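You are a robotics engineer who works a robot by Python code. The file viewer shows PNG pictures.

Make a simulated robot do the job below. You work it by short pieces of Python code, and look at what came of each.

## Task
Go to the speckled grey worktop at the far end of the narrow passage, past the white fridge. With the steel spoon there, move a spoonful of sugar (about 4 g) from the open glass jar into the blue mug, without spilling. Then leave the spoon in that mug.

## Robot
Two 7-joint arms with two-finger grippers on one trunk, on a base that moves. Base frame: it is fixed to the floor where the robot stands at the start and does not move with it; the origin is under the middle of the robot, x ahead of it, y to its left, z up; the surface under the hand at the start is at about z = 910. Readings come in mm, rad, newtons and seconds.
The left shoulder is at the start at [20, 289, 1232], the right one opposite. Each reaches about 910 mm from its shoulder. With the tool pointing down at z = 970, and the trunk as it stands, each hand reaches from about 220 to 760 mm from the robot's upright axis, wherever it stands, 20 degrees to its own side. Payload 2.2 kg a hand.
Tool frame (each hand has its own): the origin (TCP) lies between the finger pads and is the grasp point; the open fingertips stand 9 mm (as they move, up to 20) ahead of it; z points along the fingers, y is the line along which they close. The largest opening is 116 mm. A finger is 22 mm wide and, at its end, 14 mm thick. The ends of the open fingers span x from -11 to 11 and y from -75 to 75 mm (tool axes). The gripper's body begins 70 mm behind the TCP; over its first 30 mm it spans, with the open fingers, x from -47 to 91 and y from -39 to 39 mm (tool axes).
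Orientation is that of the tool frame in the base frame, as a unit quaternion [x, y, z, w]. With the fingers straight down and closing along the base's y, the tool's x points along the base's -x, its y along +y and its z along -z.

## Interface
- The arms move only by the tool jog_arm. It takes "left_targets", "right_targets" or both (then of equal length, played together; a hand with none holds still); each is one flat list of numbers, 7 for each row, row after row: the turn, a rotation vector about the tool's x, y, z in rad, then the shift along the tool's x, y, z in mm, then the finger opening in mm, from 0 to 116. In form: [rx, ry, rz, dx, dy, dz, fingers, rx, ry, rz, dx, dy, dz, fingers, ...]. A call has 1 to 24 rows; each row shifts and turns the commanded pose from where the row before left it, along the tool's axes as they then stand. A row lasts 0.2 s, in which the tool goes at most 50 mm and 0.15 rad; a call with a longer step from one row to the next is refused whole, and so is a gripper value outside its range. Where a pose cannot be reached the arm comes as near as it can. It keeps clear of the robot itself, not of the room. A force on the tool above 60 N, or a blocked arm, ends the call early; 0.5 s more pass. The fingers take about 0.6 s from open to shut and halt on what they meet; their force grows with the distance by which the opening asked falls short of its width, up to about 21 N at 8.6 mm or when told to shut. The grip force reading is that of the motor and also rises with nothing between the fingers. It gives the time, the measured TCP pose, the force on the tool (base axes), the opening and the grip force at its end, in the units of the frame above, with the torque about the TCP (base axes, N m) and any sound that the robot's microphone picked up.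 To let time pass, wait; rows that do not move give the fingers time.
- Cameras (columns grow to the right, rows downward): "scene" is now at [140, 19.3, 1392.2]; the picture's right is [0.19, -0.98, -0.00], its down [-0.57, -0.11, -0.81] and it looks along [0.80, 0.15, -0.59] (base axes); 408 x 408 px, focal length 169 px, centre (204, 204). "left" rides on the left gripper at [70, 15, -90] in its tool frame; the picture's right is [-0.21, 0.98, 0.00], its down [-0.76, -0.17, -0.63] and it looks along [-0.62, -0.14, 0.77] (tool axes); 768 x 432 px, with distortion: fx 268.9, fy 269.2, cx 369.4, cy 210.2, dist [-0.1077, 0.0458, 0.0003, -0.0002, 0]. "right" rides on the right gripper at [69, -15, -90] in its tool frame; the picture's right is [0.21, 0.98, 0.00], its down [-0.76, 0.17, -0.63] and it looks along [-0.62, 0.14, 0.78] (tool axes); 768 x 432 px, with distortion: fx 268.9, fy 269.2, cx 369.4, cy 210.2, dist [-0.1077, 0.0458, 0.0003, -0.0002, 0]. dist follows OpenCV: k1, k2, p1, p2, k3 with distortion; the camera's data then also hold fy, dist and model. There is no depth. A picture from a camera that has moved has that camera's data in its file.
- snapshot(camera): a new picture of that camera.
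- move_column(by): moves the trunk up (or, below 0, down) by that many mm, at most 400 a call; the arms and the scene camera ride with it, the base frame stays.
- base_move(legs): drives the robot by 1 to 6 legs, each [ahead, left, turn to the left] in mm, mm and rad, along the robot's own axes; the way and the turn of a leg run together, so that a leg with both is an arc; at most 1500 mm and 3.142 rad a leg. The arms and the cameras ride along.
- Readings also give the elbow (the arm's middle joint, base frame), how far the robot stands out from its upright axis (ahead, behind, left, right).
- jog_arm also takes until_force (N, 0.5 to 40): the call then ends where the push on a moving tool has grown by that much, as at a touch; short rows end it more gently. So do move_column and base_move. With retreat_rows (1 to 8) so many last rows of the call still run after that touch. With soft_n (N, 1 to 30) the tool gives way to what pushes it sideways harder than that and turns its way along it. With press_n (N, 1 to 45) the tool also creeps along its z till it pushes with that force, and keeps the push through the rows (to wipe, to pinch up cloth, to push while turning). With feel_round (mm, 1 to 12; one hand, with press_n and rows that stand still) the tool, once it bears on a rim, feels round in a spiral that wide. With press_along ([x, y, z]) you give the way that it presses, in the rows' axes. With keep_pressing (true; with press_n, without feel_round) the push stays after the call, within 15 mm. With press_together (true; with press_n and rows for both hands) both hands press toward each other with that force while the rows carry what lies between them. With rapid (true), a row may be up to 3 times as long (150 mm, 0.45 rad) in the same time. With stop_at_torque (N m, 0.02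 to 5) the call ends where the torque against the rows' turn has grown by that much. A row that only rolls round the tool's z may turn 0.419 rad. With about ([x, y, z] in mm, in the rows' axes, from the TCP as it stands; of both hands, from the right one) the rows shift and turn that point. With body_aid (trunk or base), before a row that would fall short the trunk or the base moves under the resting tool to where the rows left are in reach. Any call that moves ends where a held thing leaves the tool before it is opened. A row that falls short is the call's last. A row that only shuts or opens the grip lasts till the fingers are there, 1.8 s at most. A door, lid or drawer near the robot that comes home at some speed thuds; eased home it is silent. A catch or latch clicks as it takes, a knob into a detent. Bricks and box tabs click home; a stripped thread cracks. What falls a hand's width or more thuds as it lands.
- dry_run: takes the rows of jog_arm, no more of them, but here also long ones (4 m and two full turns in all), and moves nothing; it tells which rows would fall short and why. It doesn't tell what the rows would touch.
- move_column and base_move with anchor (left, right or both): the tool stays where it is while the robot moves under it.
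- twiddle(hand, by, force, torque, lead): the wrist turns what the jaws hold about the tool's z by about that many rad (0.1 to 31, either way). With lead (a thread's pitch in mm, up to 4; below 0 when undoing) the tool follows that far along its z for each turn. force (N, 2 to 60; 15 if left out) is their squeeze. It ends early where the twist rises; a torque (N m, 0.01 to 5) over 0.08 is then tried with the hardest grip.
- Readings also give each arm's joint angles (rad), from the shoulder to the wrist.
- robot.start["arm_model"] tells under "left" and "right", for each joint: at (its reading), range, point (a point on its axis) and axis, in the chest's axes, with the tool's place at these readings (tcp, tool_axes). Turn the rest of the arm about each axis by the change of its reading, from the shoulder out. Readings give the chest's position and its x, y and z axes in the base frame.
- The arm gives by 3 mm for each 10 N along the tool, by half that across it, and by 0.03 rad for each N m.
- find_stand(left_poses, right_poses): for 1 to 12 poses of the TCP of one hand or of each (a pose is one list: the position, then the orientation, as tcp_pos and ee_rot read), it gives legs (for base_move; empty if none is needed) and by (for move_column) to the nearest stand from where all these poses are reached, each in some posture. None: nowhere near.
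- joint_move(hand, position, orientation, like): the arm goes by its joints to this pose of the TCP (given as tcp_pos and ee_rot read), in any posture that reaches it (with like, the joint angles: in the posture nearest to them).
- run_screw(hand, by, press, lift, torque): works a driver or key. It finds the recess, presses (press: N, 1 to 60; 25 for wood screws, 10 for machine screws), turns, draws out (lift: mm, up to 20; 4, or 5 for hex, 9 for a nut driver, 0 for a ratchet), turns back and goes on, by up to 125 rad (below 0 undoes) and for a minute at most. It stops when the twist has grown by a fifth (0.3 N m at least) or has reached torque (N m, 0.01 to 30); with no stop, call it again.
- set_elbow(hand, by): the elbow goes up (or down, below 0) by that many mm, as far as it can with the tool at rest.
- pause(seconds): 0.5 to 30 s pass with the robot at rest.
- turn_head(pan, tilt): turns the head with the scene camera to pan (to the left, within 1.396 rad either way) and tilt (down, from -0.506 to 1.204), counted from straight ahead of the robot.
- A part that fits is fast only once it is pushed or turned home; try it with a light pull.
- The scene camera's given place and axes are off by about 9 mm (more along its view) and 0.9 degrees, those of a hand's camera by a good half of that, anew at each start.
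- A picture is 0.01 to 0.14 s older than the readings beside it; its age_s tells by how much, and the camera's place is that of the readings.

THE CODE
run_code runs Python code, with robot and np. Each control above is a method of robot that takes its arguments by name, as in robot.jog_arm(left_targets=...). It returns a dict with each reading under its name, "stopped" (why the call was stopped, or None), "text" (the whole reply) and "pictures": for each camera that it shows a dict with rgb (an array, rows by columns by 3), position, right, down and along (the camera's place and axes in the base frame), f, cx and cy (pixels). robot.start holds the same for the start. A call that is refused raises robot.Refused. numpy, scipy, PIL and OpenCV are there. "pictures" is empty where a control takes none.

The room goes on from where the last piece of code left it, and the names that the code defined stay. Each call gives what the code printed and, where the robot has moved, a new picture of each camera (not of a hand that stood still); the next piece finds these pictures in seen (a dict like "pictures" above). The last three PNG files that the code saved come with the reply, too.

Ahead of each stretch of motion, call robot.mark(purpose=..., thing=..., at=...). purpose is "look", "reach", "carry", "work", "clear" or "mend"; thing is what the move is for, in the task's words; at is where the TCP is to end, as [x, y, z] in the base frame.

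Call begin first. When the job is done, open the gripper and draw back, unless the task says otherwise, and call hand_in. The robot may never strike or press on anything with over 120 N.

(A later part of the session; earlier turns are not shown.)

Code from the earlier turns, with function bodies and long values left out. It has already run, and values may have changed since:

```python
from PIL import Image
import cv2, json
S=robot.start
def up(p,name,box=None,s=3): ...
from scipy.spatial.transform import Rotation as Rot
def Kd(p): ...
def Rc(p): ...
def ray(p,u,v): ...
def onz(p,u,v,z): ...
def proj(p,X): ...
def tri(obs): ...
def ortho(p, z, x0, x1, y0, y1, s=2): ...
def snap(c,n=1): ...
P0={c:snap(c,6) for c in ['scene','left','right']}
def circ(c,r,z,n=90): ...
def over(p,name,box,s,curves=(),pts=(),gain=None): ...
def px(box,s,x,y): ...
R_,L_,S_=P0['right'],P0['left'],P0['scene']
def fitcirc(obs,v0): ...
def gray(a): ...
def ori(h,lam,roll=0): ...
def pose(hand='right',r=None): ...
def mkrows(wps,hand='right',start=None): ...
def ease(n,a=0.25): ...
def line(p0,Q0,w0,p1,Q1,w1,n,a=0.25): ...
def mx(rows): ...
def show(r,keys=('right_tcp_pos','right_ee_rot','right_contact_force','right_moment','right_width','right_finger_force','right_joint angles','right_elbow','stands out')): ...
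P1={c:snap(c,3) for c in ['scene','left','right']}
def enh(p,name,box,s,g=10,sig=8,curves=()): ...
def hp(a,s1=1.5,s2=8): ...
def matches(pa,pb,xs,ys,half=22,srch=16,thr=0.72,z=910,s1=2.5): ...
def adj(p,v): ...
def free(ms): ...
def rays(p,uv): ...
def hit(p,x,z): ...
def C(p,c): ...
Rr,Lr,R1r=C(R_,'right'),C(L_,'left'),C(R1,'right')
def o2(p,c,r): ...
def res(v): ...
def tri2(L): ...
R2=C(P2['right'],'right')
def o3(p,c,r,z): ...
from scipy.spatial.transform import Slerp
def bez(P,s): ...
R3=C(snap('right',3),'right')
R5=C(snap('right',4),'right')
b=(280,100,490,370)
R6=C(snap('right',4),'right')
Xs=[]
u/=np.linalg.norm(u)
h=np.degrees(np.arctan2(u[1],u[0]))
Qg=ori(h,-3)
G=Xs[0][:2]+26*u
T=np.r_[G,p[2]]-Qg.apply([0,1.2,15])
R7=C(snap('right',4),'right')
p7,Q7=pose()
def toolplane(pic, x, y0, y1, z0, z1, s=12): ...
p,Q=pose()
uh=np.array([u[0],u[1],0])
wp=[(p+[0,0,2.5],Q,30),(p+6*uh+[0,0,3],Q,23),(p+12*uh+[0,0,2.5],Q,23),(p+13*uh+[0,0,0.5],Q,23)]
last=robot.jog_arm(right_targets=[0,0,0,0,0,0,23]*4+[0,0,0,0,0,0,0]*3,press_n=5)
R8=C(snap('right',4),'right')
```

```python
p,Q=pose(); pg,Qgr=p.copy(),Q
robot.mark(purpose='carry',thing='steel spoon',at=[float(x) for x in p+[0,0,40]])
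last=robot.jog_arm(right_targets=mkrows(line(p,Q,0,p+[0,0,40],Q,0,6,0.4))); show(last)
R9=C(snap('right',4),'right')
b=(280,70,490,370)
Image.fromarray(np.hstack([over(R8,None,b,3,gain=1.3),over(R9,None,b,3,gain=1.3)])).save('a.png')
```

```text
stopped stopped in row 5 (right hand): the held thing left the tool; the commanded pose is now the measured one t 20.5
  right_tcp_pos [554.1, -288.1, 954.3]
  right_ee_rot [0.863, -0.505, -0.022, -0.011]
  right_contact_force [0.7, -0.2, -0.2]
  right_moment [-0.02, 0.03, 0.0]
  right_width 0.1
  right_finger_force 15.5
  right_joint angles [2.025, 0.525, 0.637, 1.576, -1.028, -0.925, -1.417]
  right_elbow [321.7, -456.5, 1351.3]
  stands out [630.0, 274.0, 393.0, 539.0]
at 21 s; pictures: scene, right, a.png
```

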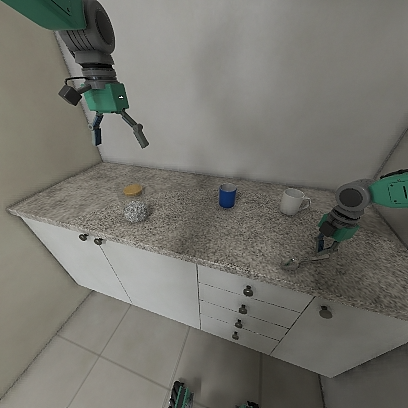

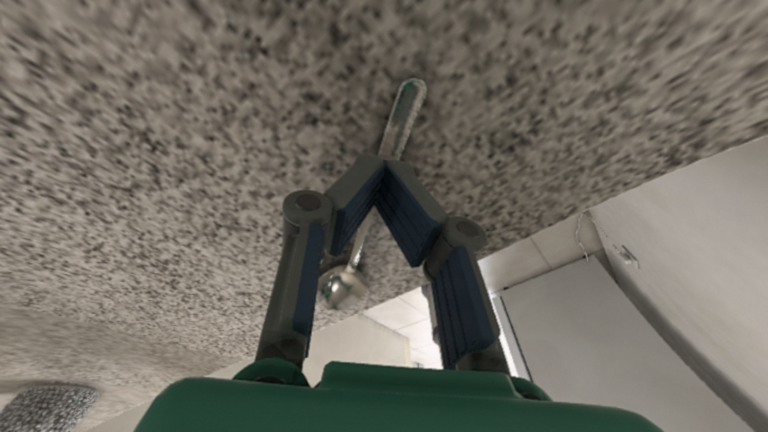

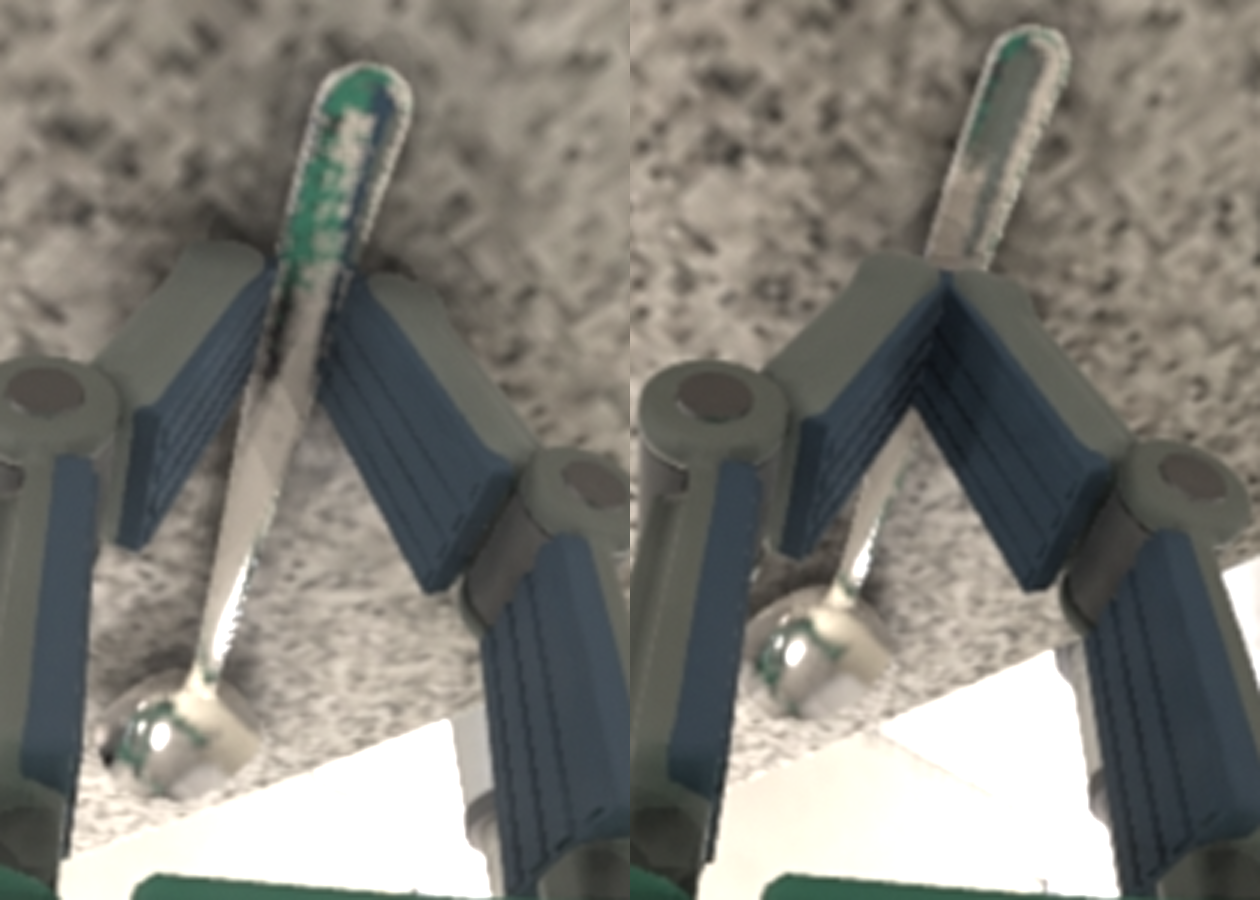

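```python
P9={c:snap(c,6) for c in ['scene','left']}
L9=C(P9['left'],'left');p,Q=pose()
def box(p,Q,x0,x1,y0,y1,z0,z1):
    c=np.array([[x0,y0,z0],[x1,y0,z0],[x1,y1,z0],[x0,y1,z0],[x0,y0,z0],[x0,y0,z1],[x1,y0,z1],[x1,y0,z0],[x1,y0,z1],[x1,y1,z1],[x1,y1,z0],[x1,y1,z1],[x0,y1,z1],[x0,y1,z0],[x0,y1,z1],[x0,y0,z1]])
    return p+Q.apply(c)
cs=[box(p,Q,-47,91,-39,39,-70,-100)]
over(L9,'a.png',(0,60,170,260),6,cs,[p])
over(P9['scene'],'b.png',(280,170,400,280),9,cs,[p])
over(P0['scene'],'c.png',(30,0,408,170),3.3)
```

```text
at 21 s; pictures: a.png, b.png, c.png
```

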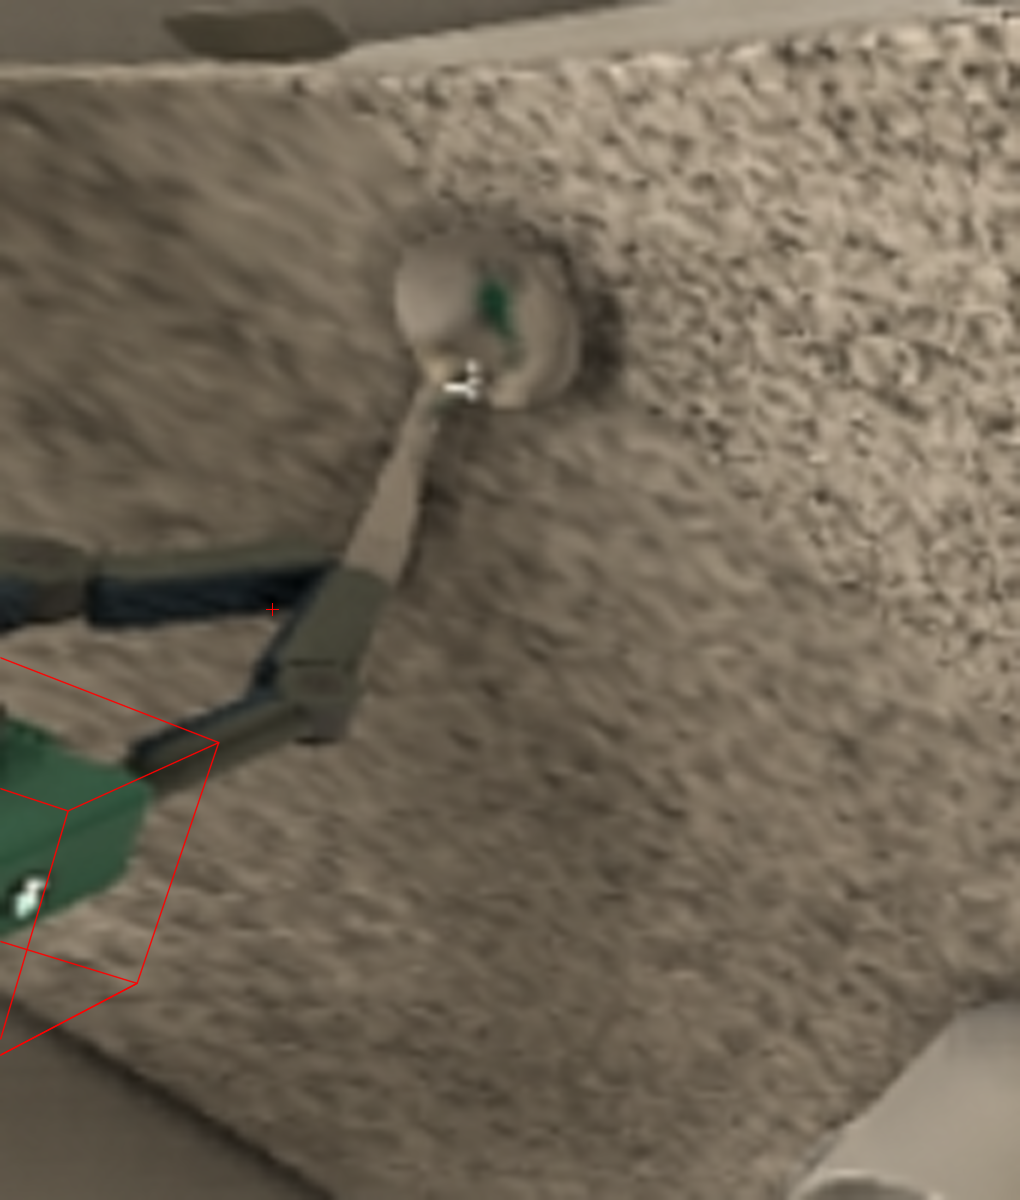

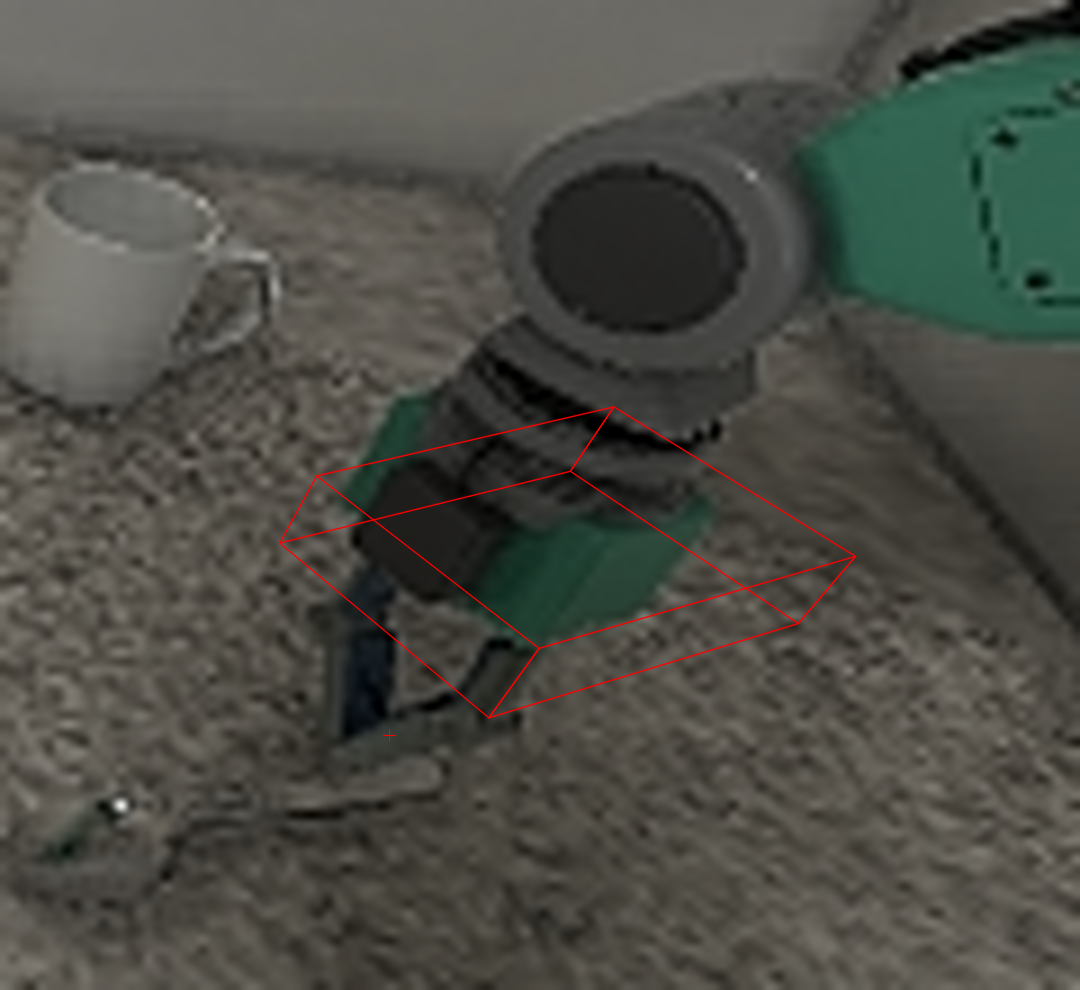

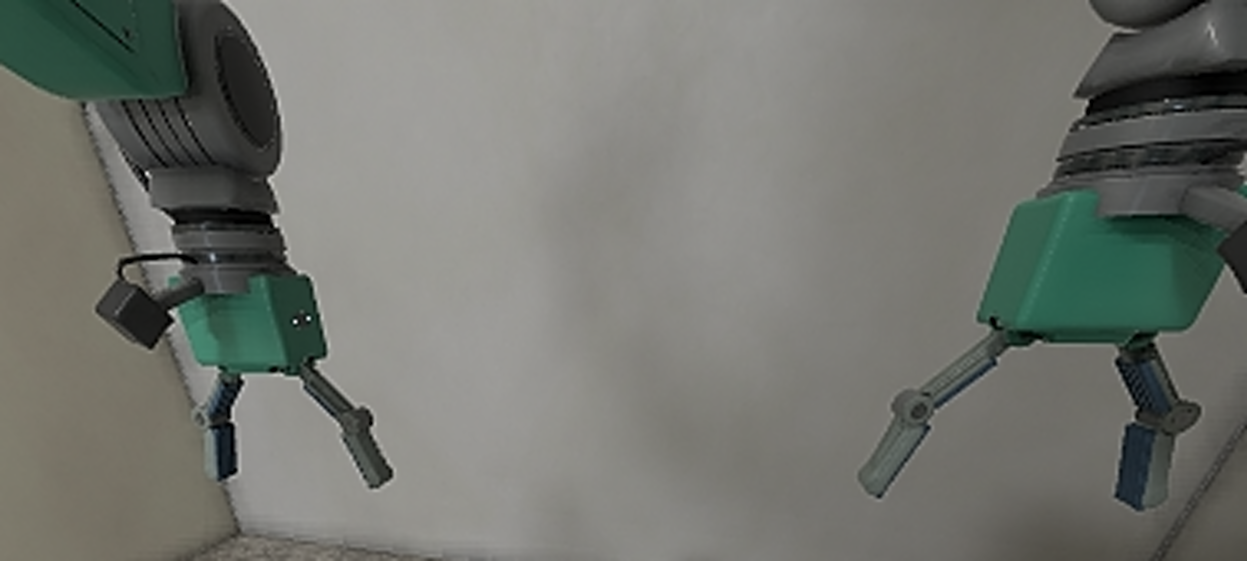

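```python
def intool(pic,uv,p,Q,z):
    O,d=ray(pic,*uv);O=Q.inv().apply(O-p);d=Q.inv().apply(d); return O+d*(z-O[2])/d[2]
pl,Ql=pose('left',S);pr,Qr=pose('right',S)
for z in (-90,-110,-130):
    print(z,'left',intool(S_,(70.5,95),pl,Ql,z),'right0',intool(S_,(407,78),pr,Qr,z),'right now',intool(P9['scene'],px((280,170),9,425,525),p,Q,z))
over(P1['scene'],'a.png',(270,130,390,250),9,[],[R1r['position'],np.array([589.1,-219.2,1021.8])],gain=1.6)
over(P1['left'],'b.png',(0,150,260,432),4,[],[R1r['position'],np.array([589.1,-219.2,1021.8])],gain=1.6)
over(P9['left'],'c.png',(0,100,260,432),3,[],[R9['position'],p],gain=1.6)
```

```text
-90 left [-135.33  217.79  -90.  ] right0 [624.15 355.57 -90.  ] right now [-18.16 -17.5  -90.  ]
-110 left [ 209.94 -122.5  -110.  ] right0 [-818.98 -578.99 -110.  ] right now [ -47.27   -3.36 -110.  ]
-130 left [ 555.22 -462.79 -130.  ] right0 [-2262.11 -1513.56  -130.  ] right now [ -76.38   10.77 -130.  ]
at 21 s; pictures: a.png, b.png, c.png
```

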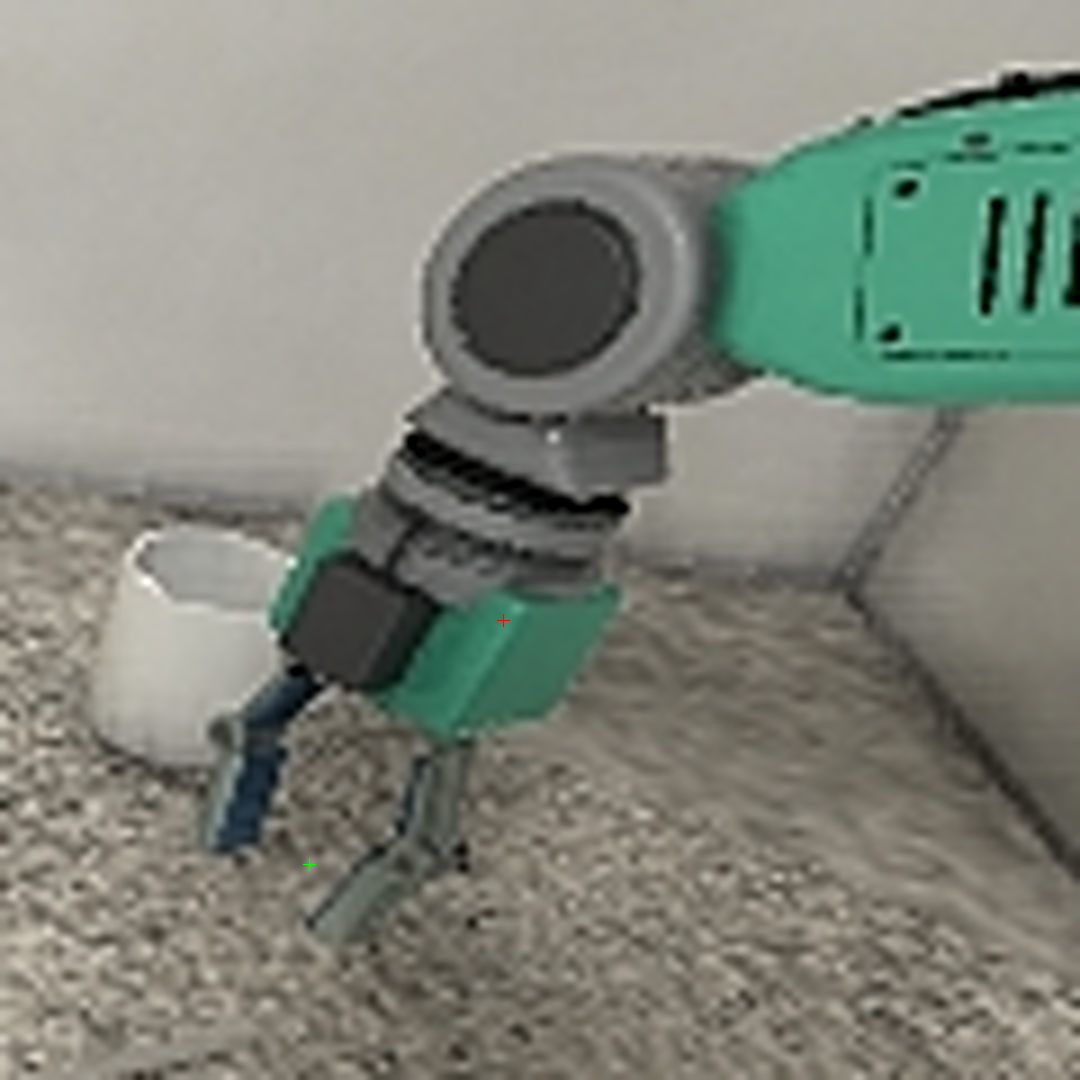

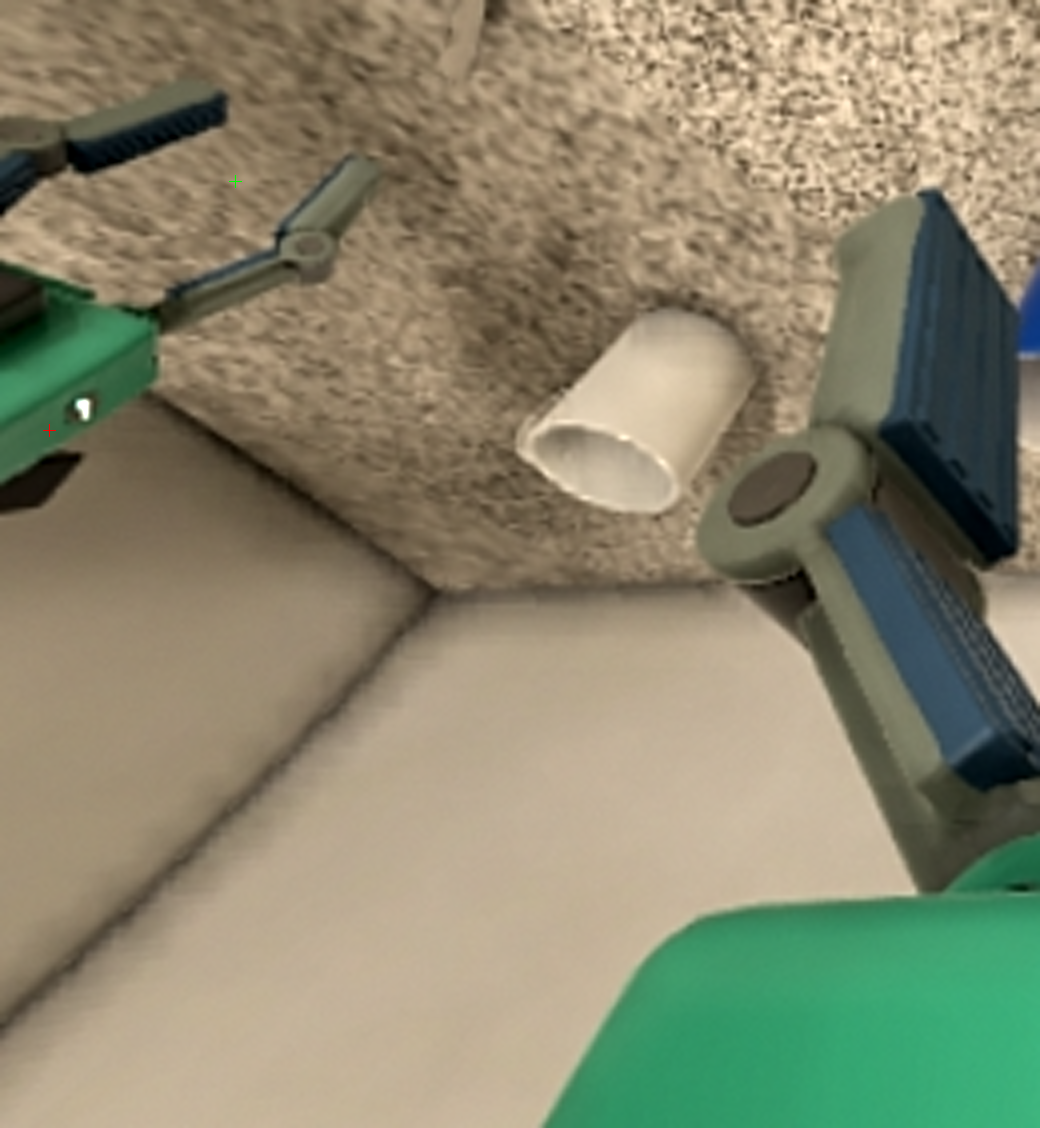

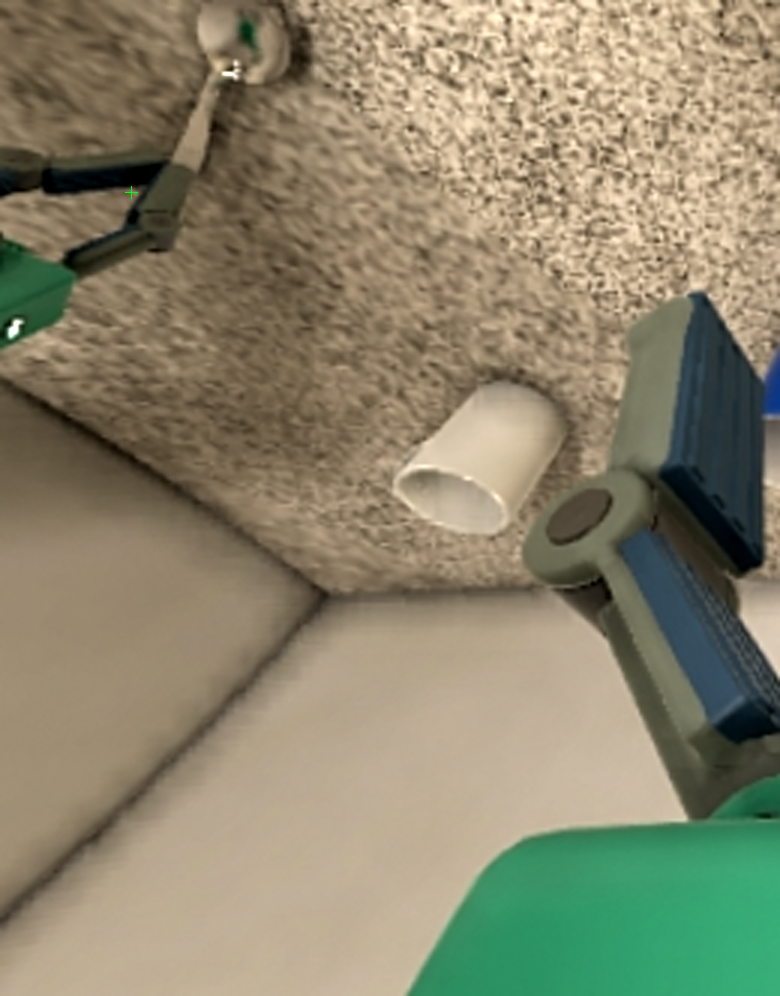

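```python
# spoon frame at its second place (R2,R3,R4)
E2=onz(R3,*px((270,60),4,472,238),911.5);N2=onz(R3,*px((270,60),4,292,920),923)
u2=(N2-E2)*[1,1,0];u2/=np.linalg.norm(u2);n2=np.array([-u2[1],u2[0],0])
def plane_img(pic,O,a,b_,ar,br,s,gain=1.5):
    A,B=np.meshgrid(np.arange(ar[0],ar[1],1/s),np.arange(br[1],br[0],-1/s))
    X=O+A[...,None]*a+B[...,None]*b_
    uv=proj(pic,X.reshape(-1,3)).reshape(A.shape+(2,)).astype(np.float32)
    im=cv2.remap(pic['rgb'],uv[...,0],uv[...,1],cv2.INTER_CUBIC).astype(float)
    im=np.clip((im-im.mean())*gain+128,0,255).astype(np.uint8)
    for x in range(int(np.ceil(ar[0]/10))*10,ar[1],10):
        c=int((x-ar[0])*s);cv2.line(im,(c,0),(c,10),(255,0,0));cv2.putText(im,str(x),(c-10,24),0,.4,(255,0,0))
    for y in range(int(np.ceil(br[0]/10))*10,br[1],10):
        r=int((br[1]-y)*s);cv2.line(im,(0,r),(12,r),(255,0,0));cv2.putText(im,str(y),(14,r+4),0,.4,(255,0,0))
    return im
O=np.r_[E2[:2],908.6]
Image.fromarray(np.vstack([plane_img(R2,O,u2,np.array([0,0,1.]),(-10,130),(-20,35),9),plane_img(R3,np.r_[E2[:2],915],u2,n2,(-10,130),(-20,20),9)])).save('a.png')
print((R2['position']-O)@np.c_[u2,n2,[0,0,1]])
```

```text
[ 21.4  -93.73 109.99]
at 21 s; pictures: a.png
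```

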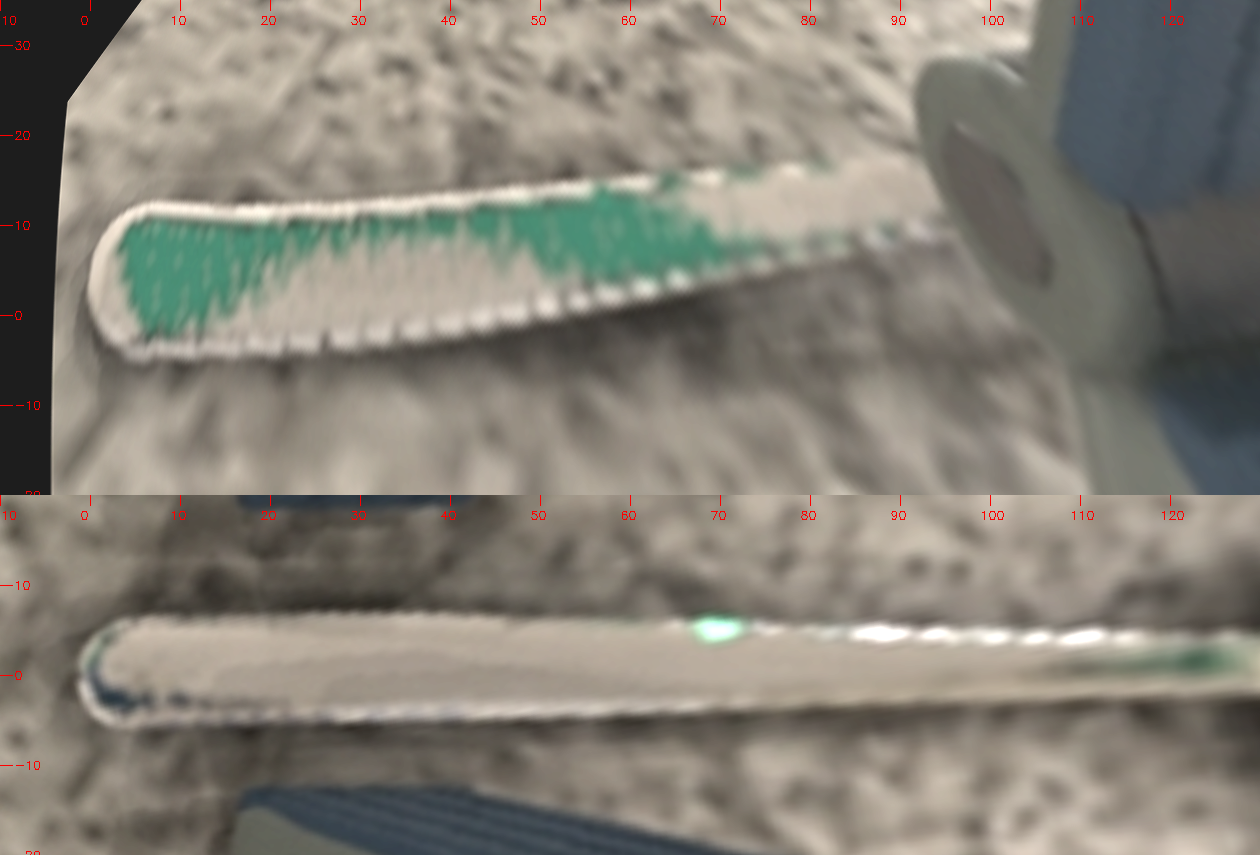

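```python
p,Q=pose(); b=(280,70,490,370)
En=onz(R9,*px(b,3,1033-630,24),911.5);Nn=onz(R9,*px(b,3,843-630,600),923); M1=onz(R9,*px(b,3,960-630,258),913.5)
u=(Nn-En)*[1,1,0];print(En,Nn,np.linalg.norm(u));u/=np.linalg.norm(u);h=np.degrees(np.arctan2(u[1],u[0]));print(h,(M1-En)@u,np.cross(u,M1-En)[2])
Qg=ori(h,-3.5)
T=En+72*u-Qg.apply([0,0.8,13]);T[2]=933.5;print(T)
robot.mark(purpose='mend',thing='steel spoon',at=[float(T[0]),float(T[1]),931])
sl=Slerp([0,1],Rot.concatenate([Q,Qg]))
wp=[(bez([p,p+[0,0,0],T+[0,0,22],T+[0,0,18],T],s),sl(min(s,1)),23) for s in ease(8,0.3)]
last=robot.jog_arm(right_targets=mkrows(wp)); show(last)
R10=C(snap('right',4),'right');p,Q=pose()
over(R10,'a.png',(280,0,490,370),3,[np.array([p+Q.apply([x,0.8,16]) for x in (80,-130)])],gain=1.4)
```

```text
[ 566.16 -326.03  911.5 ] [ 507.67 -210.45  923.  ] 129.5304336167649
116.84224682171374 39.59093537612578 1.015828917311218
[ 534.72 -262.13  933.5 ]
stopped None t 22.4
  right_tcp_pos [535.3, -261.5, 933.4]
  right_ee_rot [0.852, -0.523, -0.024, -0.016]
  right_contact_force [-0.7, 0.1, -0.8]
  right_moment [0.01, 0.01, 0.0]
  right_width 21.6
  right_finger_force 0.1
  right_joint angles [2.018, 0.482, 0.609, 1.646, -1.045, -0.838, -1.29]
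  right_elbow [327.5, -444.0, 1352.2]
  stands out [608.0, 274.0, 393.0, 524.0]
at 22 s; pictures: scene, right, a.png
```

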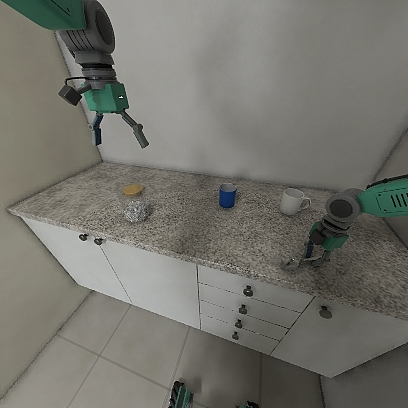

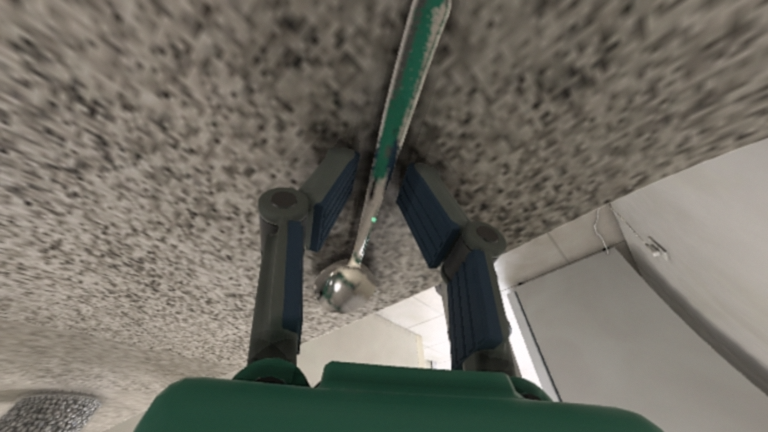

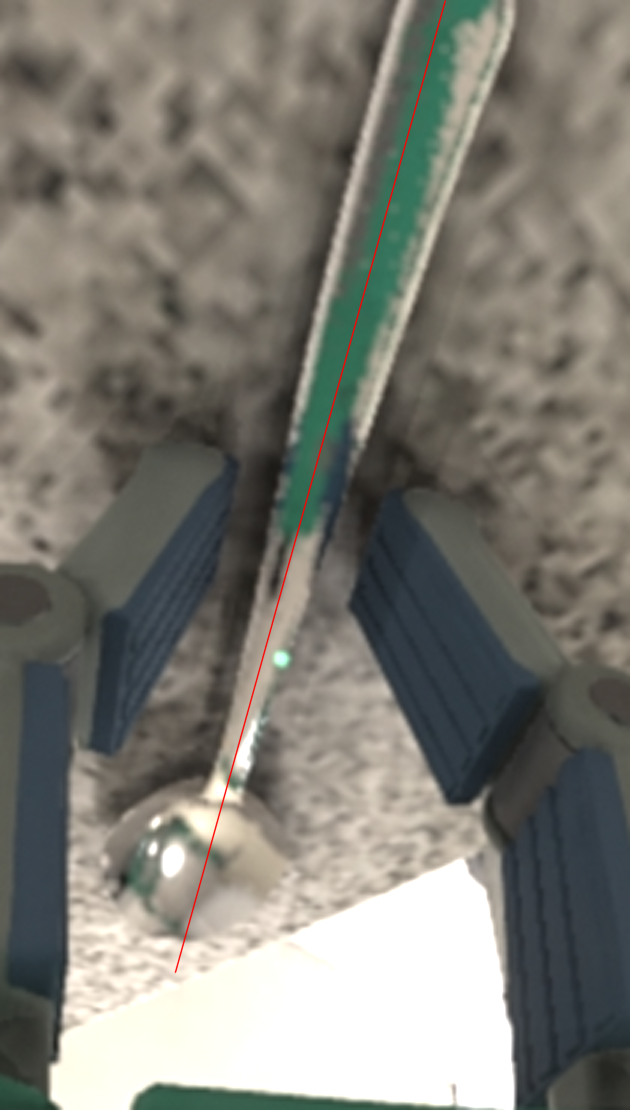

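```python
robot.mark(purpose='mend',thing='steel spoon',at=[535.3,-261.5,931])
last=robot.jog_arm(right_targets=[0,0,0,0,0,1.5,23]+[0,0,0,0,0,0,23]*3+[0,0,0,0,0,0,0]*3,press_n=4); show(last)
R11=C(snap('right',4),'right');pg,Qgr=pose()
if 6<last['right_width']<12:
    p,Q=pose()
    robot.mark(purpose='carry',thing='steel spoon',at=[float(x) for x in p+[0,0,35]])
    last=robot.jog_arm(right_targets=mkrows(line(p,Q,0,p+[0,0,35],Q,0,7,0.5))); show(last)
R12=C(snap('right',4),'right');b=(280,0,490,370)
Image.fromarray(np.hstack([over(R11,None,b,3,gain=1.3),over(R12,None,b,3,gain=1.3)])).save('a.png')
```

```text
stopped None t 25.2
  right_tcp_pos [534.9, -262.0, 928.4]
  right_ee_rot [0.852, -0.523, -0.026, -0.016]
  right_contact_force [-1.0, -0.1, 3.7]
  right_moment [-0.07, -0.02, 0.04]
  right_width 0.2
  right_finger_force 15.3
  right_joint angles [2.007, 0.478, 0.611, 1.637, -1.042, -0.836, -1.297]
  right_elbow [329.1, -439.1, 1349.0]
  stands out [608.0, 274.0, 393.0, 523.0]
at 25 s; pictures: scene, right, a.png
```

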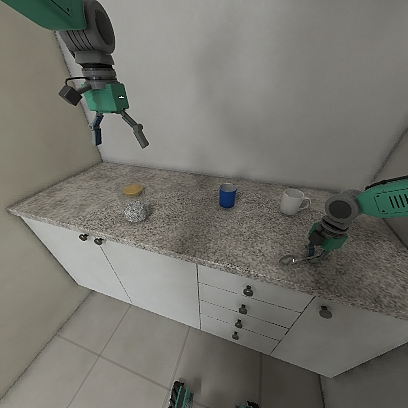

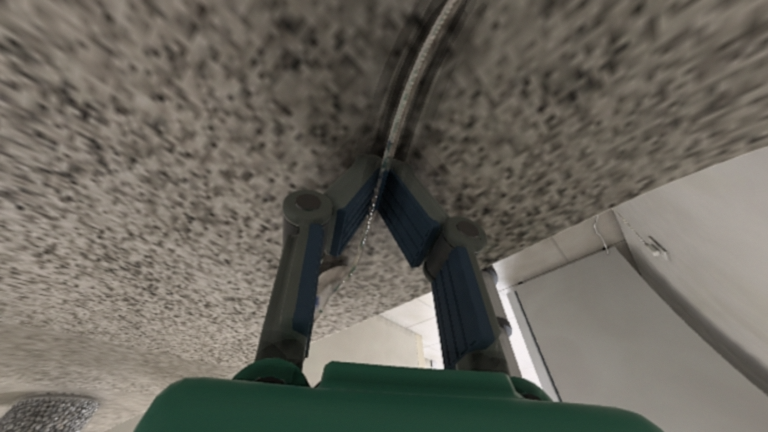

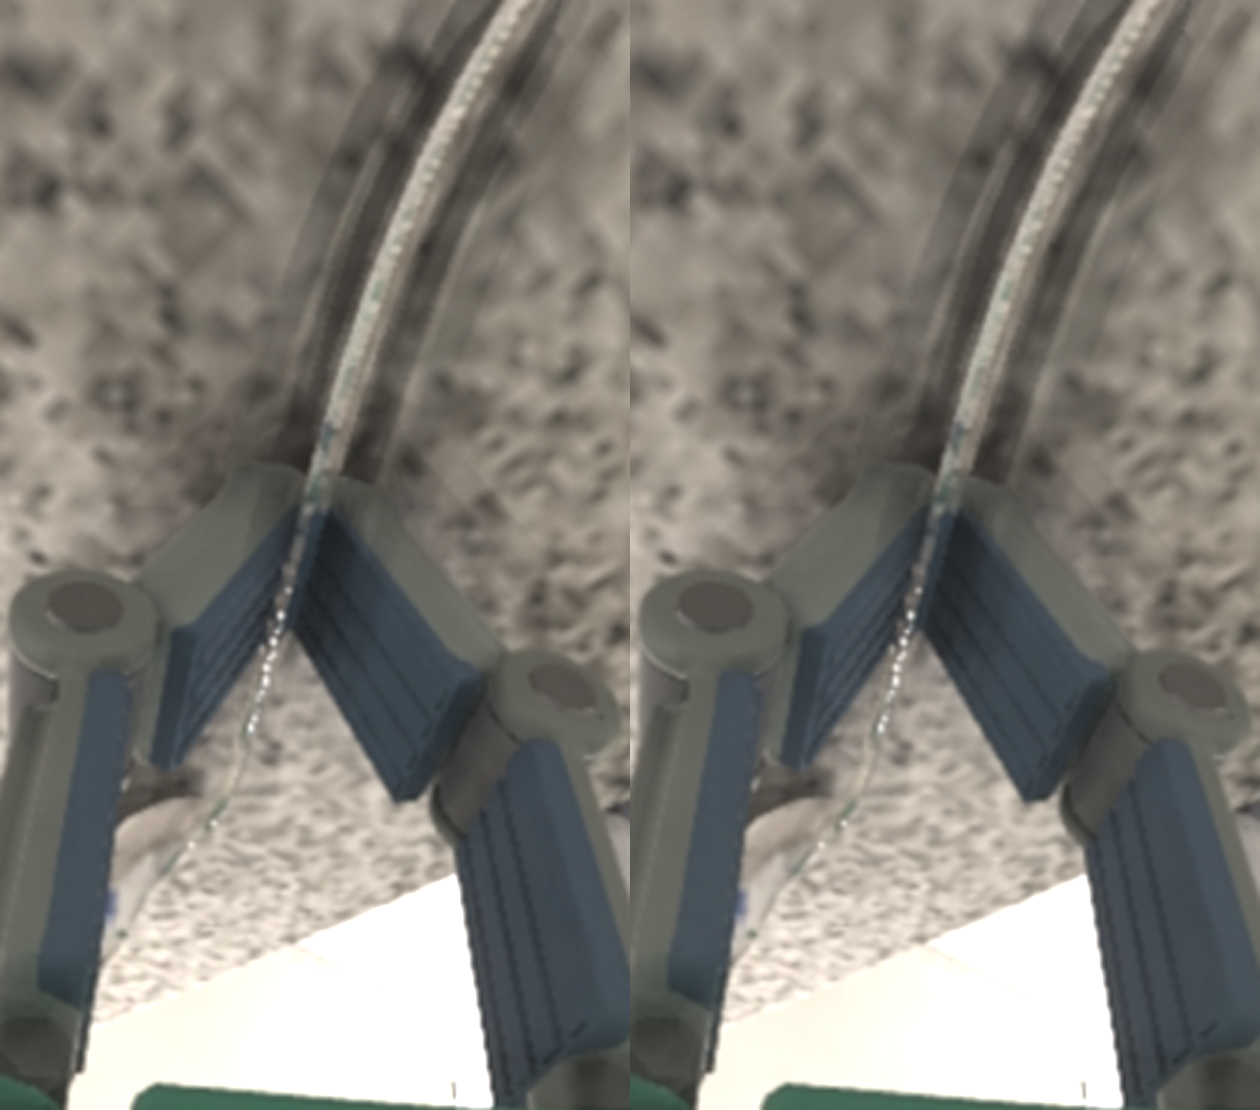

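```python
P12={c:snap(c,8) for c in ['scene','left','right']}
L12=C(P12['left'],'left');R12=C(P12['right'],'right');p,Q=pose()
over(L12,'a.png',(20,75,120,190),10,gain=1.8)
over(P12['scene'],'b.png',(270,225,345,280),14,gain=1.8)
over(R12,'c.png',(300,120,430,330),6,gain=1.6)
```

```text
at 25 s; pictures: a.png, b.png, c.png
```

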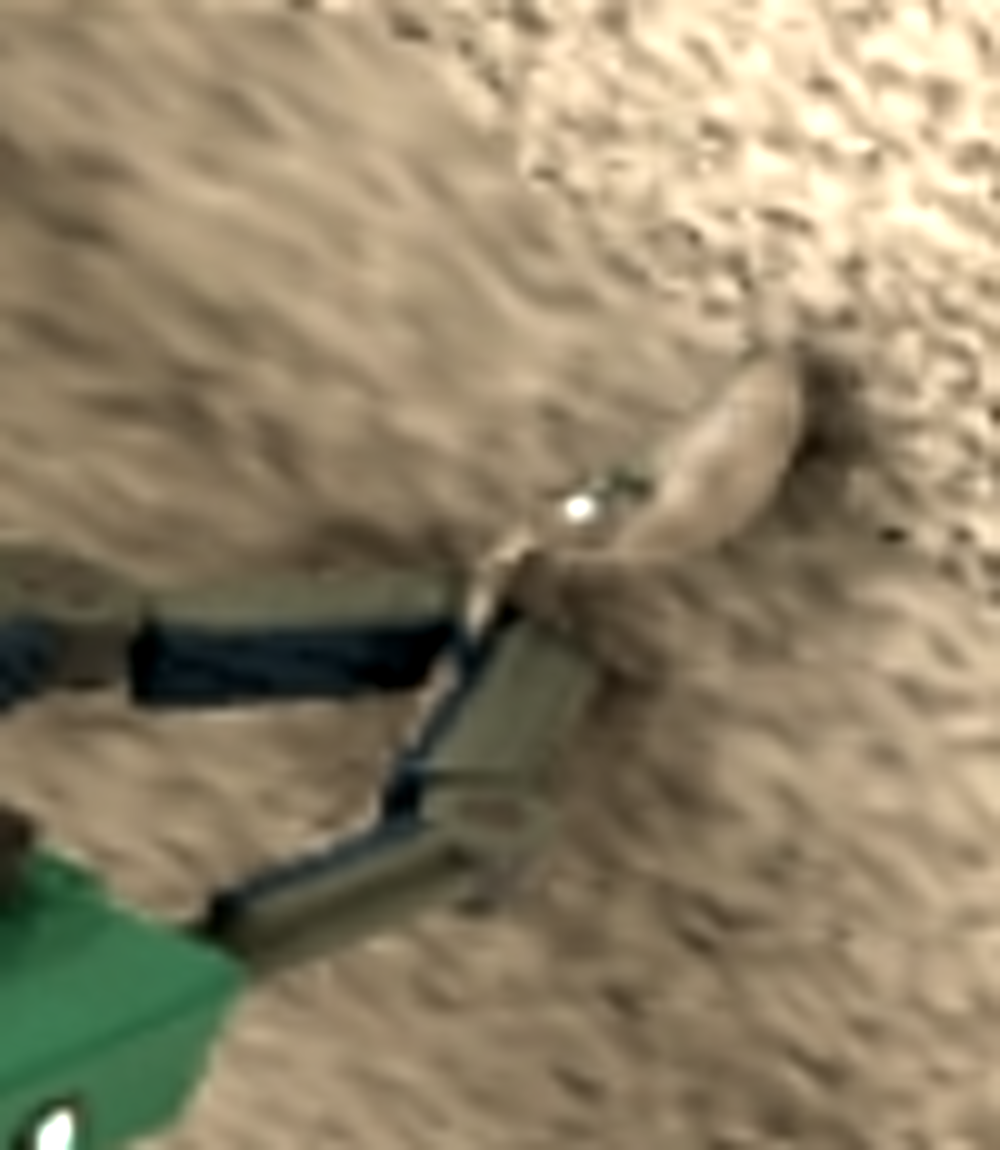

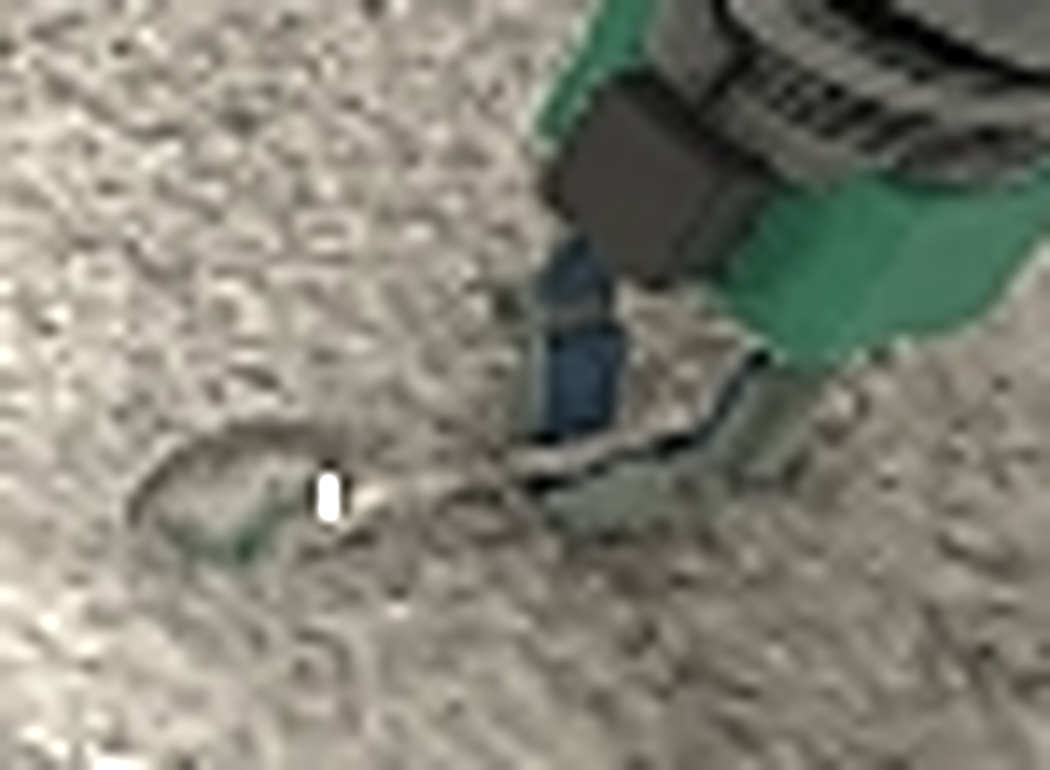

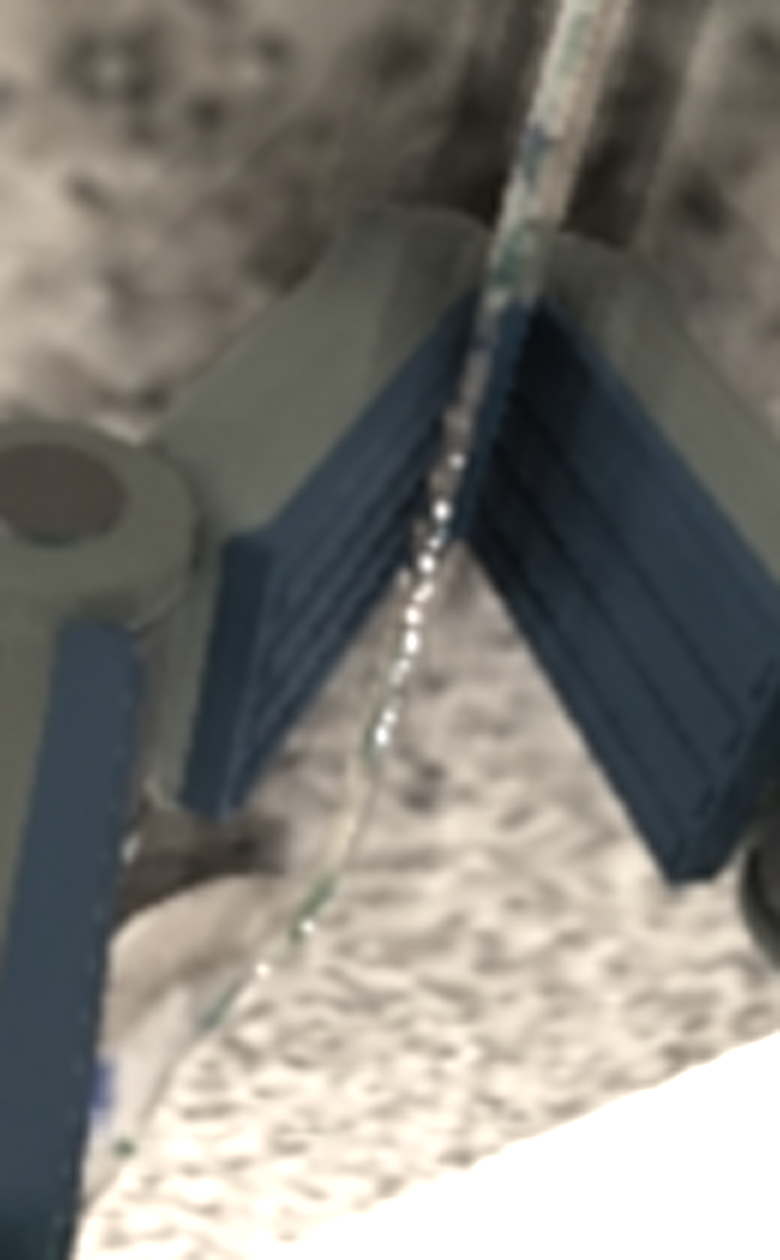

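```python
p,Q=pose(); b=(280,0,490,370)
for (x,y,z,nm) in [(503,0,920.5,'top'),(455,100,921,'top'),(410,200,921.7,'top'),(372,295,922.5,'top'),(340,385,923.5,'top'),(312,490,924.5,'top'),(278,625,926,'top'),(248,735,928,'top'),(222,805,930,'top'),
                   (560,0,909.5,'low'),(490,100,910.5,'low'),(432,200,911.5,'low'),(392,295,912.7,'low'),(360,385,914,'low'),(333,490,915,'low')]:
    X=onz(R12,*px(b,3,x,y),z); print(nm,X,Q.inv().apply(X-p))
Image.fromarray(toolplane(R12,11,-25,25,-15,30,20)).save('a.png')
over(R12,'b.png',(380,0,500,160),7,gain=1.6)
```

```text
top [ 561.84 -324.78  920.5 ] [68.53  4.39  3.72]
top [ 559.35 -316.3   921.  ] [59.83  2.77  3.76]
top [ 556.32 -306.89  921.7 ] [50.04  1.22  3.65]
top [ 552.69 -297.21  922.5 ] [39.74  0.07  3.48]
top [ 548.54 -287.28  923.5 ] [28.96 -0.72  3.14]
top [ 541.98 -274.68  924.5 ] [14.72 -0.57  3.01]
top [ 531.44 -255.1   926.  ] [-7.56 -0.04  2.87]
top [ 521.15 -235.06  928.  ] [-30.16   0.06   2.24]
top [ 514.48 -219.32  930.  ] [-47.31  -1.11   1.29]
low [ 555.06 -329.74  909.5 ] [70.55 12.68 14.62]
low [ 553.98 -318.91  910.5 ] [60.36  8.75 14.24]
low [ 551.63 -307.6   911.5 ] [49.17  5.72 13.93]
low [ 547.77 -296.82  912.7 ] [37.76  4.29 13.42]
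low [ 543.12 -285.95  914.  ] [25.9   3.51 12.84]
low [ 535.52 -272.18  915.  ] [10.16  4.05 12.8 ]
at 25 s; pictures: a.png, b.png
```

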